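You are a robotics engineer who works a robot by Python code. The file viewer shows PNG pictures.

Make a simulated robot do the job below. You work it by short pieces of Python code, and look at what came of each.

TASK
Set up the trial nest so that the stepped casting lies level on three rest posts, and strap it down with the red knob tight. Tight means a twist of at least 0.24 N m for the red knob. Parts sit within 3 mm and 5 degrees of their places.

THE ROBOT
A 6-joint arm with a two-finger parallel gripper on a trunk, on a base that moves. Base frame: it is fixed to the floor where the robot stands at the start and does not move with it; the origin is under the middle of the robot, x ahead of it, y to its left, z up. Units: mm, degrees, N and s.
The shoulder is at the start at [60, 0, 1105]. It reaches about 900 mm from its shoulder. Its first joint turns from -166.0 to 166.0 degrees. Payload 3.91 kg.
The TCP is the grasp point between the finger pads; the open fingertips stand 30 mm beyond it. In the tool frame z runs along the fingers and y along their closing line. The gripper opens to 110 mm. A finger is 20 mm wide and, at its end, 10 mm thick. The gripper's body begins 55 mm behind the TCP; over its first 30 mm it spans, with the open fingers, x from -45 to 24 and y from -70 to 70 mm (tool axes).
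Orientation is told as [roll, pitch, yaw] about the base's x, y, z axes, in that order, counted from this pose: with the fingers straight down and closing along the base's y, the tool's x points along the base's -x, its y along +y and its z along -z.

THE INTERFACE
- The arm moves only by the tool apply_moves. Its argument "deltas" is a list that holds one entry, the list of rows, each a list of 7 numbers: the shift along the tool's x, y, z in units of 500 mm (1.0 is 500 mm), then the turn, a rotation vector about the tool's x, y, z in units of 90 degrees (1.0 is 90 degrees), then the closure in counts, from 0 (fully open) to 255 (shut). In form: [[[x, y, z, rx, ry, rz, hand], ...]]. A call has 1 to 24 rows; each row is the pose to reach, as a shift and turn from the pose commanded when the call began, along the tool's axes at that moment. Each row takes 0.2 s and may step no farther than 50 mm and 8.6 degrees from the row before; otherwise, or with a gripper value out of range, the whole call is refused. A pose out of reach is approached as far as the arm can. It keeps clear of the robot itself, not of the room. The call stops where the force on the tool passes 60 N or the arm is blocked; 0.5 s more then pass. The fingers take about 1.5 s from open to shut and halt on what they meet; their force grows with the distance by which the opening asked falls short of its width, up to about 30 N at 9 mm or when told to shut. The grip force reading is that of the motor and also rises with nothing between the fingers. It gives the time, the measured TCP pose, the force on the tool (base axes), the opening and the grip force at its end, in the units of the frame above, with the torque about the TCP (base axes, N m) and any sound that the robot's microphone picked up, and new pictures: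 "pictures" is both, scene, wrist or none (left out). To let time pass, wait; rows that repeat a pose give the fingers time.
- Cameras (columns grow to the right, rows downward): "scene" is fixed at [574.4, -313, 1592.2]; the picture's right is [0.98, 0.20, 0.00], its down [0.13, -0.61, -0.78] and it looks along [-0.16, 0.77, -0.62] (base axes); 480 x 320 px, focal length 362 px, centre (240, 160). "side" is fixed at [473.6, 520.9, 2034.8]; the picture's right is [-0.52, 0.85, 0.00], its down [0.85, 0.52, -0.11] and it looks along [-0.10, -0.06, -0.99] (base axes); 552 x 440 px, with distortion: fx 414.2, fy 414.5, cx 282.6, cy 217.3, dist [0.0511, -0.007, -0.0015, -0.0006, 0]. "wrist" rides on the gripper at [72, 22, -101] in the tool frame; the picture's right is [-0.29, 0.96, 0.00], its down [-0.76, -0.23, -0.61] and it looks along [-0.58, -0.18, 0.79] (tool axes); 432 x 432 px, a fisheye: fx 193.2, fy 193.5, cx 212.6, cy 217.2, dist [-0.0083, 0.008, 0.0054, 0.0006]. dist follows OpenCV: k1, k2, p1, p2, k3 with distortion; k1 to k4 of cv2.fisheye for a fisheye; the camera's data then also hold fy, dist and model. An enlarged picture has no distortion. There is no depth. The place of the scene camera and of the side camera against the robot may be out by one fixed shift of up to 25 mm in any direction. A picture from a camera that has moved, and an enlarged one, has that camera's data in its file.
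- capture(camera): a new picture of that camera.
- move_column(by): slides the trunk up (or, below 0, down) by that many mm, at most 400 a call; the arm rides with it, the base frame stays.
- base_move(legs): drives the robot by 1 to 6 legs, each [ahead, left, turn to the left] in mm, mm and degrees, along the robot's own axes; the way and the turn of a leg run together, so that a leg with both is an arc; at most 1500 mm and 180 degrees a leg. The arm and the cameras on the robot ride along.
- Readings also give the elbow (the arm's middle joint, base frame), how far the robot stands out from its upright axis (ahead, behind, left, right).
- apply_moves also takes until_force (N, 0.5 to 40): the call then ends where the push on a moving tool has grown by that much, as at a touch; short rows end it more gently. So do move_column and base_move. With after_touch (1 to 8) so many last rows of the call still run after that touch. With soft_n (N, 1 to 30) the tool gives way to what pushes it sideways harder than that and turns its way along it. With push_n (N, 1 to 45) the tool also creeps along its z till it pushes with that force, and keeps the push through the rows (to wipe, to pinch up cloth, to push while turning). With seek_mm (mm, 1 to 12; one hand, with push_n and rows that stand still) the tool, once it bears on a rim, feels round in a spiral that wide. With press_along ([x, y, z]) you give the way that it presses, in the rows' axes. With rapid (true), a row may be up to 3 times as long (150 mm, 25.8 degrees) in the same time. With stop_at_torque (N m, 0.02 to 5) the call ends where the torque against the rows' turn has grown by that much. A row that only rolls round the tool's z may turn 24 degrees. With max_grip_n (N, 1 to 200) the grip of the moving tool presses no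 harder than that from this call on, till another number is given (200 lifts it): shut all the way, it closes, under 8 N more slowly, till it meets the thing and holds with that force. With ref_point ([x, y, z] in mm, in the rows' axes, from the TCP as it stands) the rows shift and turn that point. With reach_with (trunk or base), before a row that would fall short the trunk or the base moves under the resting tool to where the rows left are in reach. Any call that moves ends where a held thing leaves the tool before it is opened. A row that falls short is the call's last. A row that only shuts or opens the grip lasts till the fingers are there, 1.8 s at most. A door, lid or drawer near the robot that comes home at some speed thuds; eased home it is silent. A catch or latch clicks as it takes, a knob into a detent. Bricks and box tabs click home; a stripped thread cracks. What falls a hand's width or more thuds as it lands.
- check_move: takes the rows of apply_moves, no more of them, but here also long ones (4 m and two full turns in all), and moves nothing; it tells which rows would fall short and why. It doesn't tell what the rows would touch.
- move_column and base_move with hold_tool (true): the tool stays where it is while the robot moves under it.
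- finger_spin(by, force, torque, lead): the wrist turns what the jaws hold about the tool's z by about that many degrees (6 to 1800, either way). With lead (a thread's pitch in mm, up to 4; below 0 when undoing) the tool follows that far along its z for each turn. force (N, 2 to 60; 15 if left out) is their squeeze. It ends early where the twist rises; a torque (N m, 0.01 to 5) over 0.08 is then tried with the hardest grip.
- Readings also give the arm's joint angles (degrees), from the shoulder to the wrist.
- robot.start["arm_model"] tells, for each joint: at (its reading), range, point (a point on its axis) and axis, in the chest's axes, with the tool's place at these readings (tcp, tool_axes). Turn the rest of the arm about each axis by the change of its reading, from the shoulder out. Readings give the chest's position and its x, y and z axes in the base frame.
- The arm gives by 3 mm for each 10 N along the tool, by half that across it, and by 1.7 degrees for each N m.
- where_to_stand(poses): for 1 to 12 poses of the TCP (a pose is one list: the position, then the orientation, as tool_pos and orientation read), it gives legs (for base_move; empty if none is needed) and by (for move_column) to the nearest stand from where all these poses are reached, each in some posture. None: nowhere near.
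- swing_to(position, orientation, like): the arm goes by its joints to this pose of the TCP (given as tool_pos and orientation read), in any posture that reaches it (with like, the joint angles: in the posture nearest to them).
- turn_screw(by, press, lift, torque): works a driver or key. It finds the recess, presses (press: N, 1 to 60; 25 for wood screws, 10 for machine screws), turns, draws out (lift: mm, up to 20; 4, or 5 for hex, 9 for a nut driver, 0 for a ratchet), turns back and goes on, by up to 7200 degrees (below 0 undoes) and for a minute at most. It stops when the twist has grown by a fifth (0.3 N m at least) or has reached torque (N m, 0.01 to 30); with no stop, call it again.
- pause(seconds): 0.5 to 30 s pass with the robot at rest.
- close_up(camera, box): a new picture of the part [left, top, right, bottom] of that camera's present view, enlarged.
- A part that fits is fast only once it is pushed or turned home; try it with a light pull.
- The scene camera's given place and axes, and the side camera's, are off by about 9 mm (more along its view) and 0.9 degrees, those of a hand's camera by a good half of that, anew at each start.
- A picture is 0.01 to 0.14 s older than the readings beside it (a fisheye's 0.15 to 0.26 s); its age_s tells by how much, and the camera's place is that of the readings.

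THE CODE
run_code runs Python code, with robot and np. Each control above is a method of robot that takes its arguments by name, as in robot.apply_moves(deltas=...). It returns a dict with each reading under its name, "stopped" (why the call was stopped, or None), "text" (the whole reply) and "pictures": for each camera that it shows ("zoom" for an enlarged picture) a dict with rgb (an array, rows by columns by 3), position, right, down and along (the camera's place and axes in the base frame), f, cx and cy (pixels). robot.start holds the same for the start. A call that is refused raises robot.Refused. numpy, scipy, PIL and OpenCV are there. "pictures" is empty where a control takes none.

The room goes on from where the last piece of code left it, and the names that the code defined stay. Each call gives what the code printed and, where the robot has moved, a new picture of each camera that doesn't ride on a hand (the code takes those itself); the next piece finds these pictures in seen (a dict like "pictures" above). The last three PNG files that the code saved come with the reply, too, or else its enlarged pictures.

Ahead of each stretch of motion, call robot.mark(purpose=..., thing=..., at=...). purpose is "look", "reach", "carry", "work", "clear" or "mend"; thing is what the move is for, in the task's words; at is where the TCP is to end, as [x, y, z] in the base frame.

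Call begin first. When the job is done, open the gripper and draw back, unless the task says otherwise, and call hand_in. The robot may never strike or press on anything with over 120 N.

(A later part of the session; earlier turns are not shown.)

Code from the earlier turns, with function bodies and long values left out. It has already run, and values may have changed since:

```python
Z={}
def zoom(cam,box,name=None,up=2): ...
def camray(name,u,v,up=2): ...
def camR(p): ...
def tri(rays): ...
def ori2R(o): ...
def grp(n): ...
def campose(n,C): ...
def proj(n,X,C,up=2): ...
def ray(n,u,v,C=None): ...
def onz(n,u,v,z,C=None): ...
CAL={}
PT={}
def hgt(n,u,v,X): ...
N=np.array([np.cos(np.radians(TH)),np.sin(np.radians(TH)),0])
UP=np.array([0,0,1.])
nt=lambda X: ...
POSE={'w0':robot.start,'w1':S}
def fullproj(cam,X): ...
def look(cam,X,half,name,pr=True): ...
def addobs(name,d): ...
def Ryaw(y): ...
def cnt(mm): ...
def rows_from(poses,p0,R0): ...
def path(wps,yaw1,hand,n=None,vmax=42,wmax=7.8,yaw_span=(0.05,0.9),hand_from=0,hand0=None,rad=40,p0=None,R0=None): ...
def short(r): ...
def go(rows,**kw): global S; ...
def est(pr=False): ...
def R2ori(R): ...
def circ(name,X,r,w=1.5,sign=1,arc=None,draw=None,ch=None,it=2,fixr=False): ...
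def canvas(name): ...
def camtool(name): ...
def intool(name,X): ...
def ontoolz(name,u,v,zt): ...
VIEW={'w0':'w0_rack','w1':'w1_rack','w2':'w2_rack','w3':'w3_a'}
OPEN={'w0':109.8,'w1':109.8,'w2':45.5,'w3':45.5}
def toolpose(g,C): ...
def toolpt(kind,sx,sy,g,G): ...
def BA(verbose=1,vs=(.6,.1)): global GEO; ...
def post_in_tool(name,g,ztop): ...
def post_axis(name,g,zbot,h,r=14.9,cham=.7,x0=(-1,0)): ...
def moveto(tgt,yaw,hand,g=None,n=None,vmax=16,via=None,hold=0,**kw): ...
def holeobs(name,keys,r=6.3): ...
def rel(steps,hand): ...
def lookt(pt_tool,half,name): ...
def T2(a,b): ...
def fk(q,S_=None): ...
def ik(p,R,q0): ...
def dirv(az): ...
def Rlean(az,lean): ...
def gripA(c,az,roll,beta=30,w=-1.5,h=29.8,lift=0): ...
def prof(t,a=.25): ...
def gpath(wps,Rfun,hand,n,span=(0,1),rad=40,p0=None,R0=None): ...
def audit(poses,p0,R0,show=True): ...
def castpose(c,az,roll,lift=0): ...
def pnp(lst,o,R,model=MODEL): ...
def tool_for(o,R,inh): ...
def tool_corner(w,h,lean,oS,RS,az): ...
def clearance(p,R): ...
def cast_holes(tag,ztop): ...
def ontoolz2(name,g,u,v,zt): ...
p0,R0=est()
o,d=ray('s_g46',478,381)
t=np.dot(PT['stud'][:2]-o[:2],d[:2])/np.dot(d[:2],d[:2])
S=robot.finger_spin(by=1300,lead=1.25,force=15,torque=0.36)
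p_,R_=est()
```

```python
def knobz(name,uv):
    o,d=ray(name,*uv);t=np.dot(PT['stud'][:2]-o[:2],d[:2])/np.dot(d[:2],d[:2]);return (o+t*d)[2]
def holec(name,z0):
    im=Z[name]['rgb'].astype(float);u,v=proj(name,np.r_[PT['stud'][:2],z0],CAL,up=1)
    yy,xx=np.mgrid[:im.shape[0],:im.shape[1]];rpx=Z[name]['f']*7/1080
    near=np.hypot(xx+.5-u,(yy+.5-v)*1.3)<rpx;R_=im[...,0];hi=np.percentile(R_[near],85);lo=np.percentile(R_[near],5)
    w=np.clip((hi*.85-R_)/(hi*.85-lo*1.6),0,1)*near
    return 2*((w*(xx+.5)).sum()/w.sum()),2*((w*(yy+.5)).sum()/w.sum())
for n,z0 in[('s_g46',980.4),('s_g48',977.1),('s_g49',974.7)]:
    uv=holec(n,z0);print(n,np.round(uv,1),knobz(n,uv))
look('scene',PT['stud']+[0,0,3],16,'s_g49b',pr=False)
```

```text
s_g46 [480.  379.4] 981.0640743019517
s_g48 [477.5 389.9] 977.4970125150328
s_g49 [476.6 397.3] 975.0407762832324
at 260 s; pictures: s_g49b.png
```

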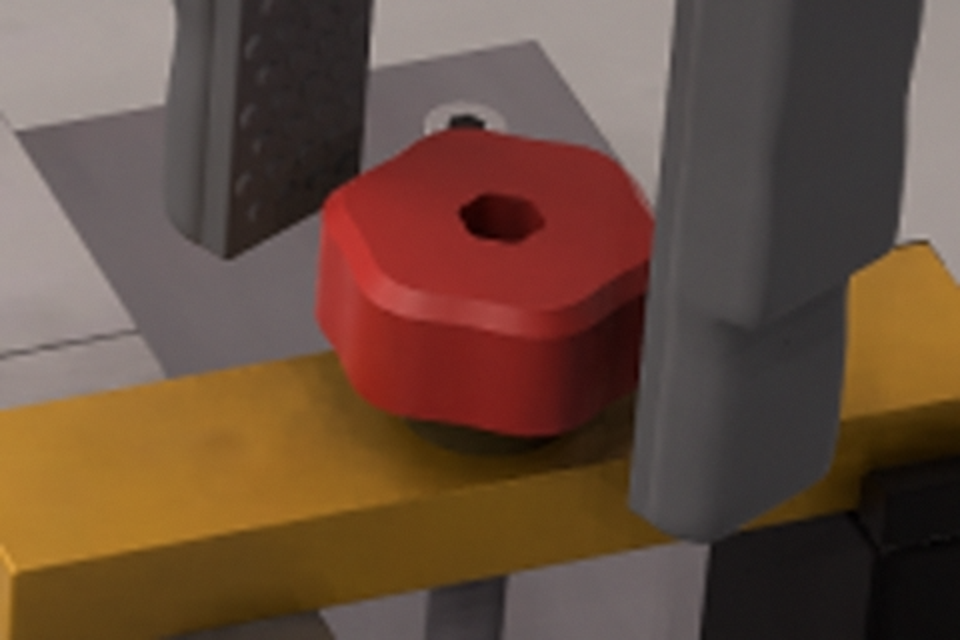

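```python
S=robot.finger_spin(by=600,lead=1.25,force=15,torque=0.36);short(S)
est(True)
look('scene',PT['stud']+[0,0,3],16,'s_g50b',pr=False)
print(knobz('s_g49b',holec('s_g49b',975)),knobz('s_g50b',holec('s_g50b',974.5)))
p_,R_=est()
look('wrist',p_+R_@[10,0,40],85,'w50_a',pr=False)
```

```text
{'stopped': 'the twist at the wrist rose to the torque asked for', 'time': 319.3, 'tool_pos': [528.0, 562.7, 991.9], 'orientation': [0.4, 0.5, 156.7], 'force': [1.1, 0.2, 0.8], 'moment': [0.02, -0.02, -0.02], 'opening': 54.2, 'gripper_force': 0.1, 'joint angles': [6.8, 40.3, 0.0, 82.1, -0.7, 57.4, -133.6]}
['mean force: [0.15, 0.05, 0.23]', 'fingers rolled: 488.0', 'strokes: 7', 'stopped: the twist at the wrist rose to the torque asked for']
cam-derived [526.98 562.93 991.59] [  0.36   0.54 156.65] read [528.  562.7 991.9] [0.4, 0.5, 156.7]
974.9333279789608 974.6643110696597
at 319 s; pictures: scene, side, s_g50b.png, w50_a.png
```

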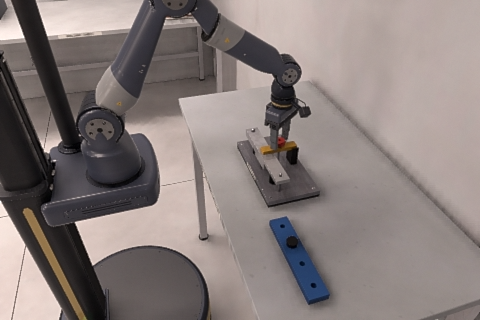

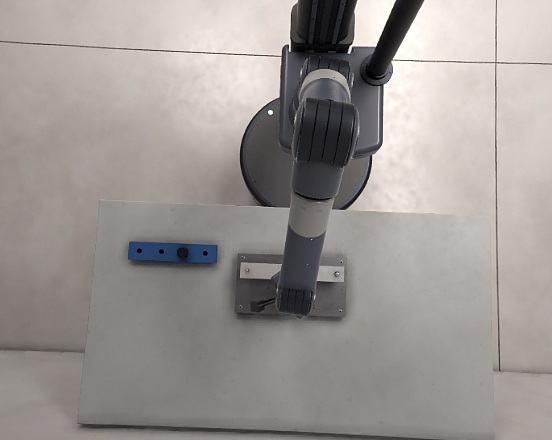

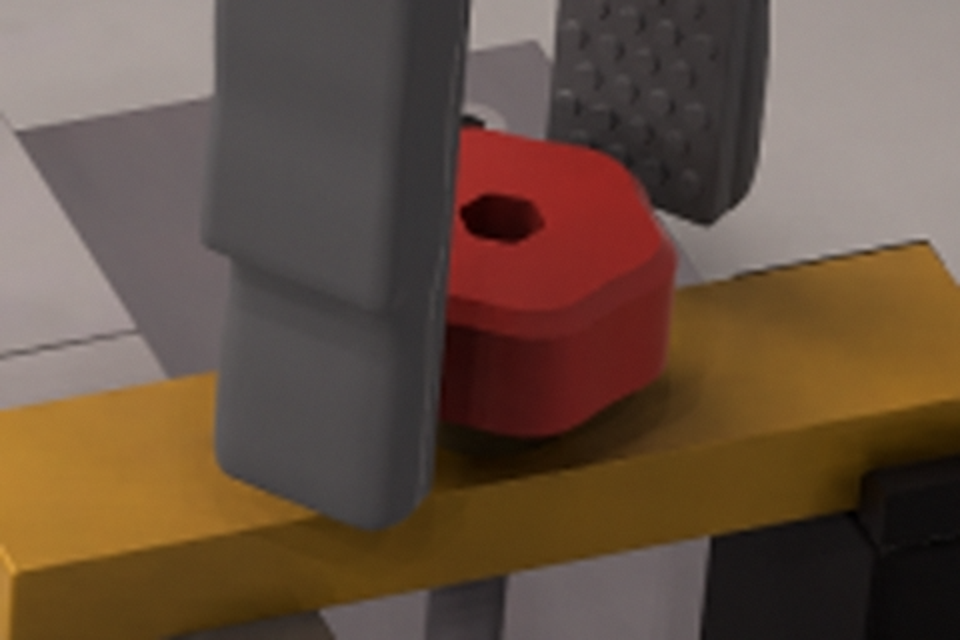

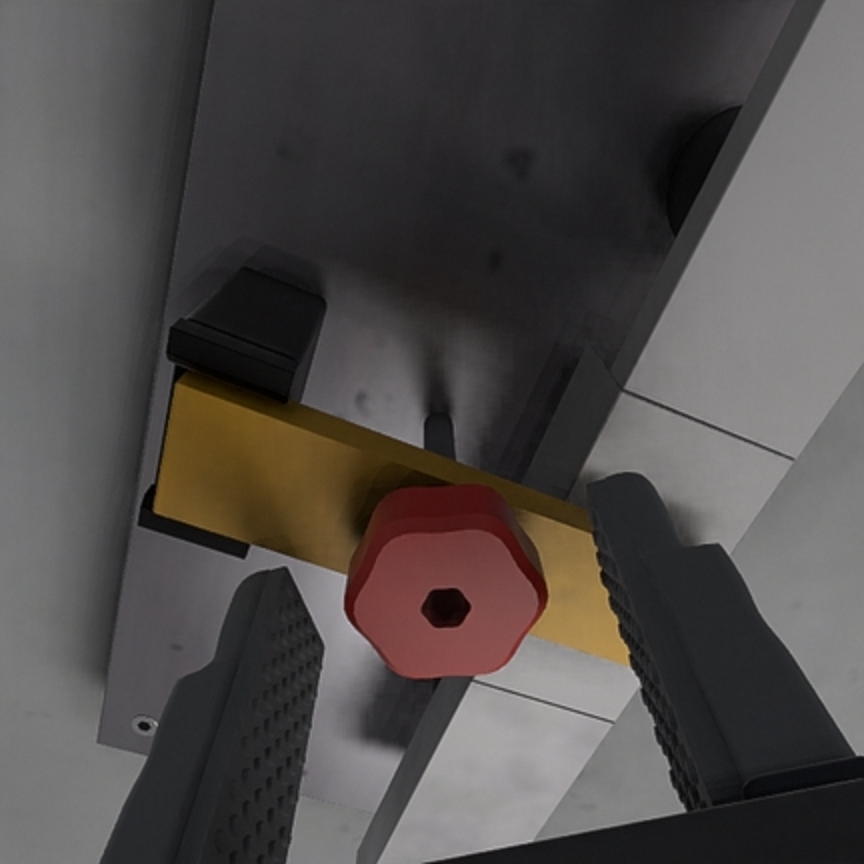

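```python
robot.mark(purpose='work',thing='red knob, confirm it is tight',at=[528,563,990])
go(rel([(0,0,2)],cnt(45))+rel([(0,0,2)],255),max_grip_n=200)
m0=S['moment'][2];y0=S['orientation'][2]
look('scene',PT['stud']+[0,0,3],16,'s_g51b',pr=False)
go(rel([(0,0,0,0,0,.25*i) for i in range(1,17)],255),stop_at_torque=0.27)
print('twist',m0,S['moment'][2],'turned',y0-S['orientation'][2])
p_,R_=est()
look('wrist',p_+R_@[10,0,40],85,'w51_a',pr=False)
```

```text
{'stopped': None, 'time': 320.0, 'tool_pos': [527.7, 563.0, 990.8], 'orientation': [0.5, 0.4, 156.6], 'force': [-2.2, 0.6, 1.9], 'moment': [0.0, 0.06, -0.04], 'opening': 34.1, 'gripper_force': 29.4, 'joint angles': [6.7, 40.5, 0.0, 82.1, -0.7, 57.3, -133.5]}
["joints allow a turn about the tool's z of: [300.0, -40.0]"]
{'stopped': 'stopped in row 5: the torque grew by the amount asked; the commanded pose is now the measured one', 'time': 321.8, 'tool_pos': [527.8, 563.0, 990.8], 'orientation': [0.5, 0.3, 156.3], 'force': [0.2, -2.4, 0.3], 'moment': [0.45, -0.28, 0.04], 'opening': 34.1, 'gripper_force': 30.0, 'joint angles': [6.7, 40.6, 0.0, 82.0, -0.7, 57.5, -133.2]}
["joints allow a turn about the tool's z of: [300.0, -40.0]", 'stopped in row 5: the torque grew by the amount asked; the commanded pose is now the measured one']
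twist -0.04 0.04 turned 0.29999999999998295
at 322 s; pictures: scene, side, s_g51b.png, w51_a.png
```

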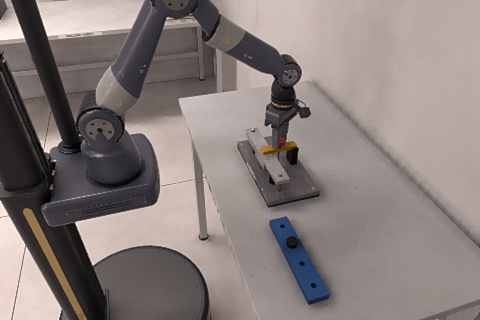

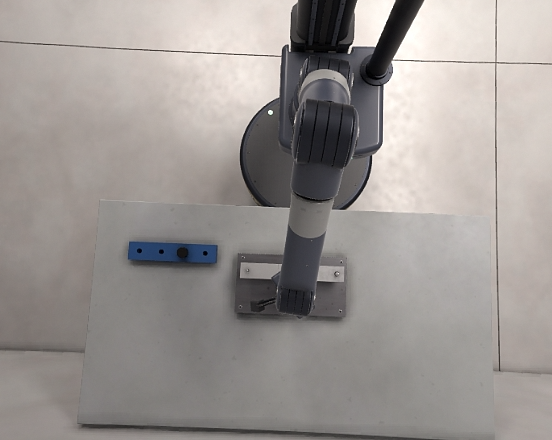

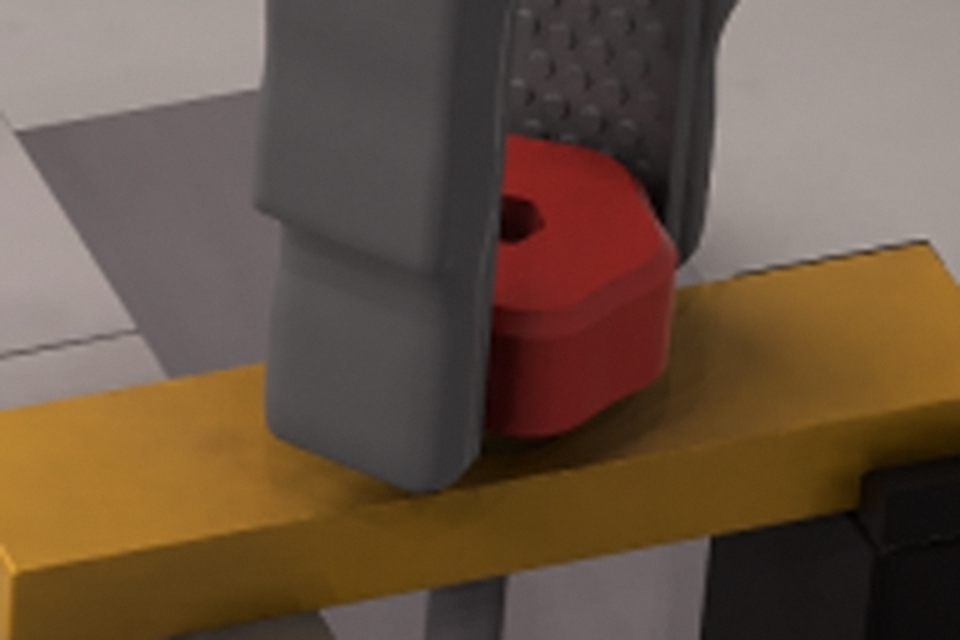

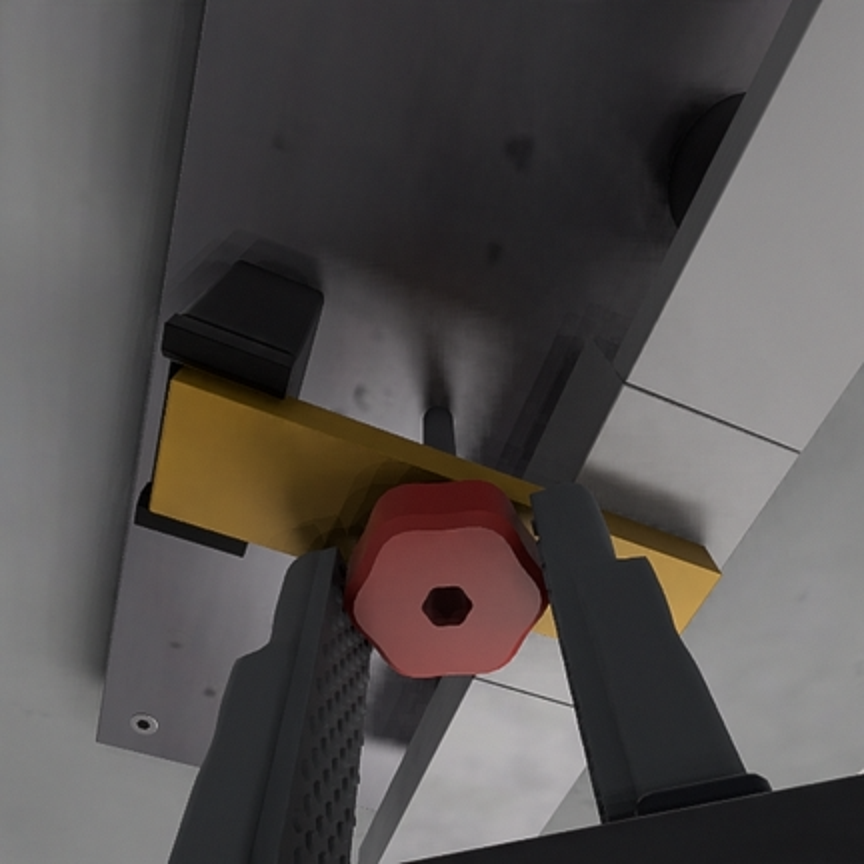

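```python
go(rel([(0,0,0,0,0,a) for a in(.25,.5,.75)],255))
ms=[S['moment']]
for i in range(2):
    S=robot.pause(seconds=0.5);ms.append(S['moment'])
print(ms,S['orientation']);print(S['text'])
```

```text
{'stopped': None, 'time': 322.5, 'tool_pos': [527.7, 563.0, 990.8], 'orientation': [0.5, 0.4, 156.2], 'force': [0.5, 1.4, 1.2], 'moment': [-0.33, 0.21, 0.18], 'opening': 34.1, 'gripper_force': 29.8, 'joint angles': [6.7, 40.6, 0.0, 82.0, -0.7, 57.5, -133.2]}
["joints allow a turn about the tool's z of: [300.0, -40.0]"]
[[-0.33, 0.21, 0.18], [-0.26, 0.18, 0.16], [0.17, -0.14, 0.11]] [0.4, 0.4, 156.3]
time: 323.5
tool_pos: [527.7, 563.0, 990.8]
orientation: [0.4, 0.4, 156.3]
force: [-1.4, -1.0, 3.2]
mean force: [0.63, 1.13, 1.88]
moment: [0.17, -0.14, 0.11]
opening: 34.1
gripper_force: 29.7
joint angles: [6.8, 40.5, 0.0, 82.1, -0.6, 57.4, -133.1]
elbow: [280.0, 461.8, 1401.1]
trunk travel left (down, up): [-545.0, 45.0]
robot x, y, heading: [31.9, 344.7, 29.6]
stands out: [597.0, 296.0, 296.0, 296.0]
chest position: [31.5, 350.4, 1105.2]
chest axes: [[0.8708, 0.4917, -0.0009], [-0.4917, 0.8708, -0.0004], [0.0006, 0.0008, 1.0]]
at 324 s; pictures: scene, side
```

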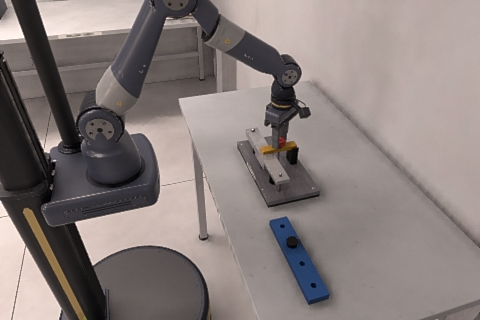

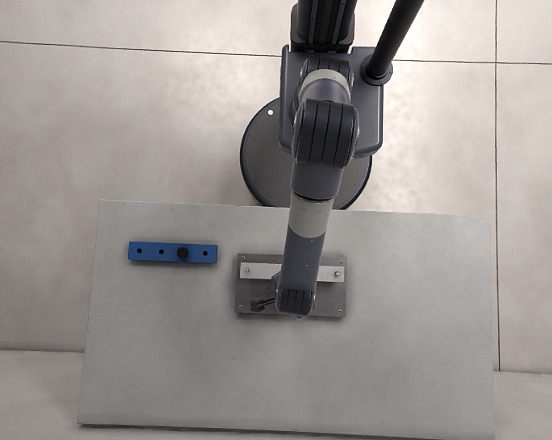

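```python
go(rel([(0,0,0,0,0,a) for a in(.25,.5,.7)],255))
ms=[S['moment']]
S=robot.pause(seconds=0.5);ms.append(S['moment'])
print(ms,S['orientation'])
p_,R_=est(True)
look('wrist',p_+R_@[10,0,40],85,'w52_a',pr=False)
```

```text
{'stopped': None, 'time': 324.2, 'tool_pos': [527.8, 563.0, 990.7], 'orientation': [0.3, 0.3, 155.8], 'force': [-0.5, 2.4, 0.0], 'moment': [0.08, 0.05, 0.5], 'opening': 34.1, 'gripper_force': 30.2, 'joint angles': [6.8, 40.5, 0.0, 82.0, -0.4, 57.4, -132.9]}
["joints allow a turn about the tool's z of: [300.0, -40.0]"]
[[0.08, 0.05, 0.5], [0.12, 0.11, 0.44]] [0.3, 0.2, 155.6]
cam-derived [527.13 563.   988.24] [  0.29   0.2  155.52] read [527.8 562.9 990.7] [0.3, 0.2, 155.6]
at 325 s; pictures: scene, side, w52_a.png
```

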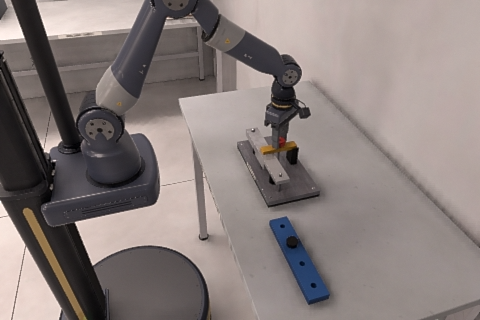

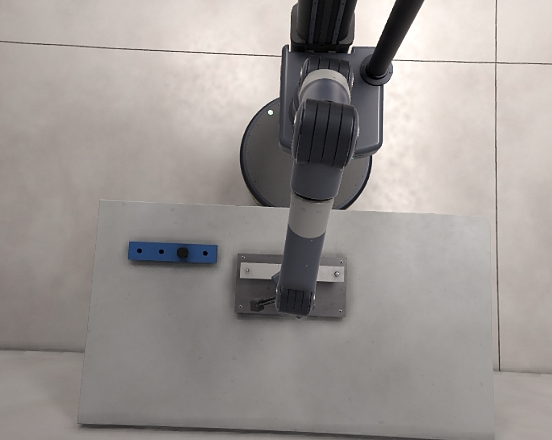

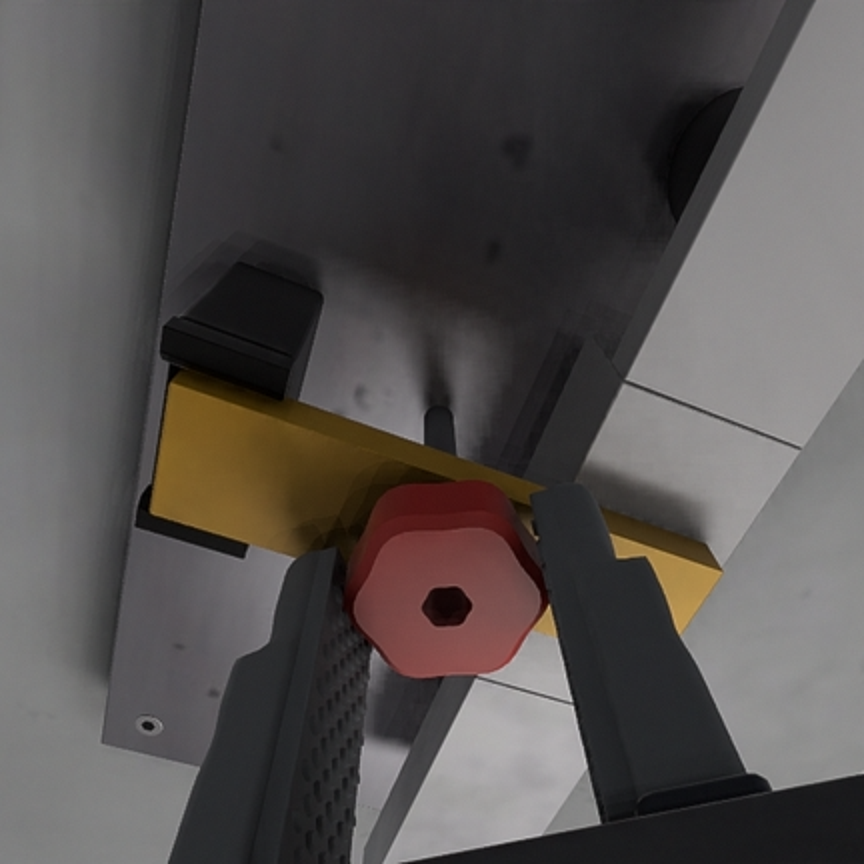

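```python
p0,R0=est()
tgt=p0-150*N+140*UP
robot.mark(purpose='clear',thing='red knob',at=tgt.round().tolist())
go(rel([(0,0,0)],cnt(60)))
rows,poses=path([p0+110*UP,tgt],R2ori(R0)[2],0,rad=70,p0=p0,R0=R0,vmax=36,hand0=cnt(60),hand_from=.3)
go(rows)
look('scene',PT['h2']+[0,0,40],52,'s_end',pr=False)
look('side',(PT['pinS']+PT['pinB'])/2+20*N,60,'t_end',pr=False)
p_,R_=est()
look('wrist',PT['h2']+[0,0,35],75,'w_end',pr=False)
```

```text
{'stopped': None, 'time': 325.5, 'tool_pos': [529.1, 562.1, 990.4], 'orientation': [0.4, 0.2, 155.0], 'force': [0.4, 0.6, 0.7], 'moment': [0.0, -0.01, 0.05], 'opening': 60.1, 'gripper_force': 0.0, 'joint angles': [6.9, 40.6, 0.0, 81.8, -0.4, 57.7, -132.3]}
['mean force: [-0.58, 0.27, -0.04]', "joints allow a turn about the tool's z of: [300.0, -40.0]"]
{'stopped': None, 'time': 328.3, 'tool_pos': [394.3, 489.5, 1130.8], 'orientation': [0.4, 0.3, 155.0], 'force': [-0.1, 0.3, 0.9], 'moment': [0.0, -0.01, 0.0], 'opening': 109.5, 'gripper_force': 0.1, 'joint angles': [9.4, 8.1, 0.0, 100.3, -0.5, 71.7, -134.8]}
["joints allow a turn about the tool's z of: [300.0, -30.0]"]
at 328 s; pictures: scene, side, s_end.png, t_end.png, w_end.png
```

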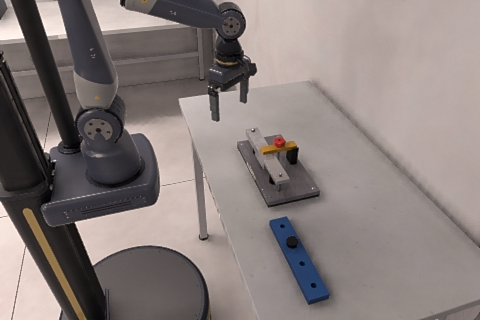

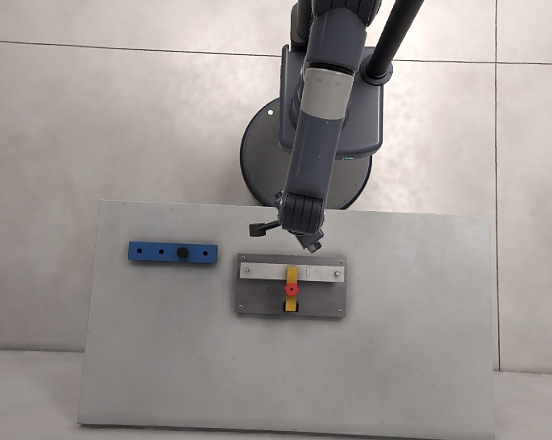

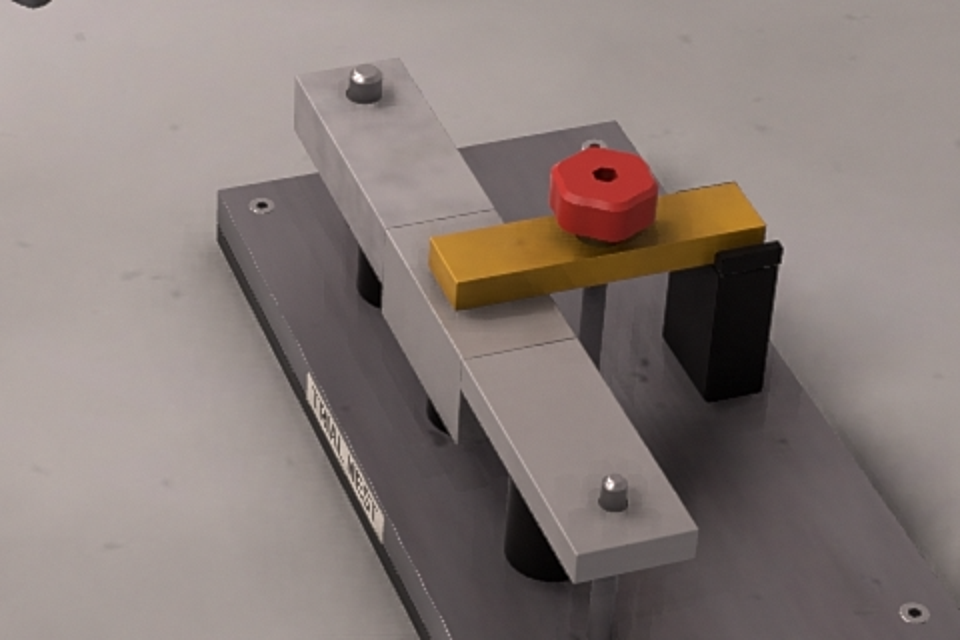

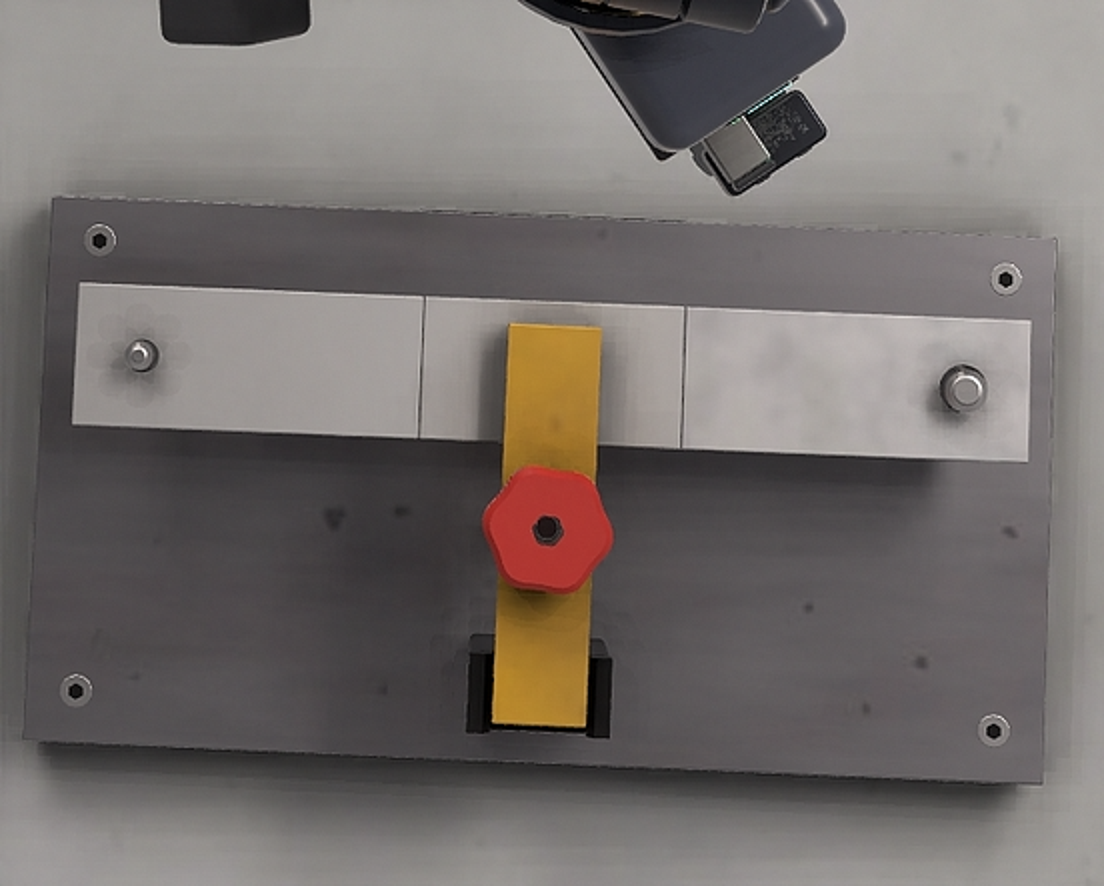

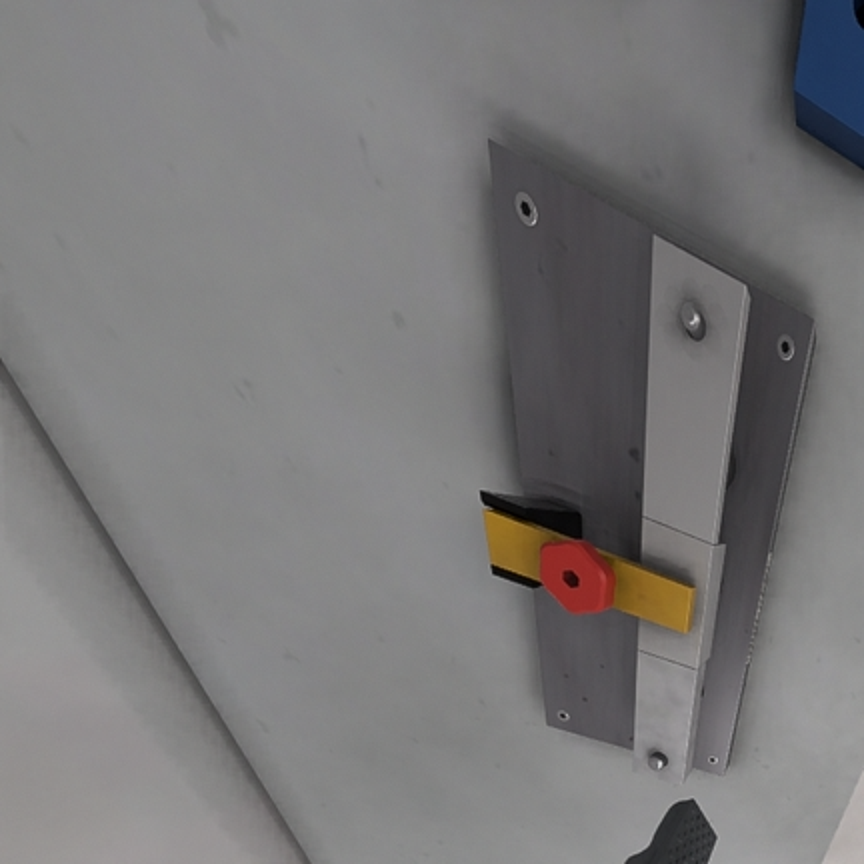

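Request:
hand_in()

```text
Handed in.
```

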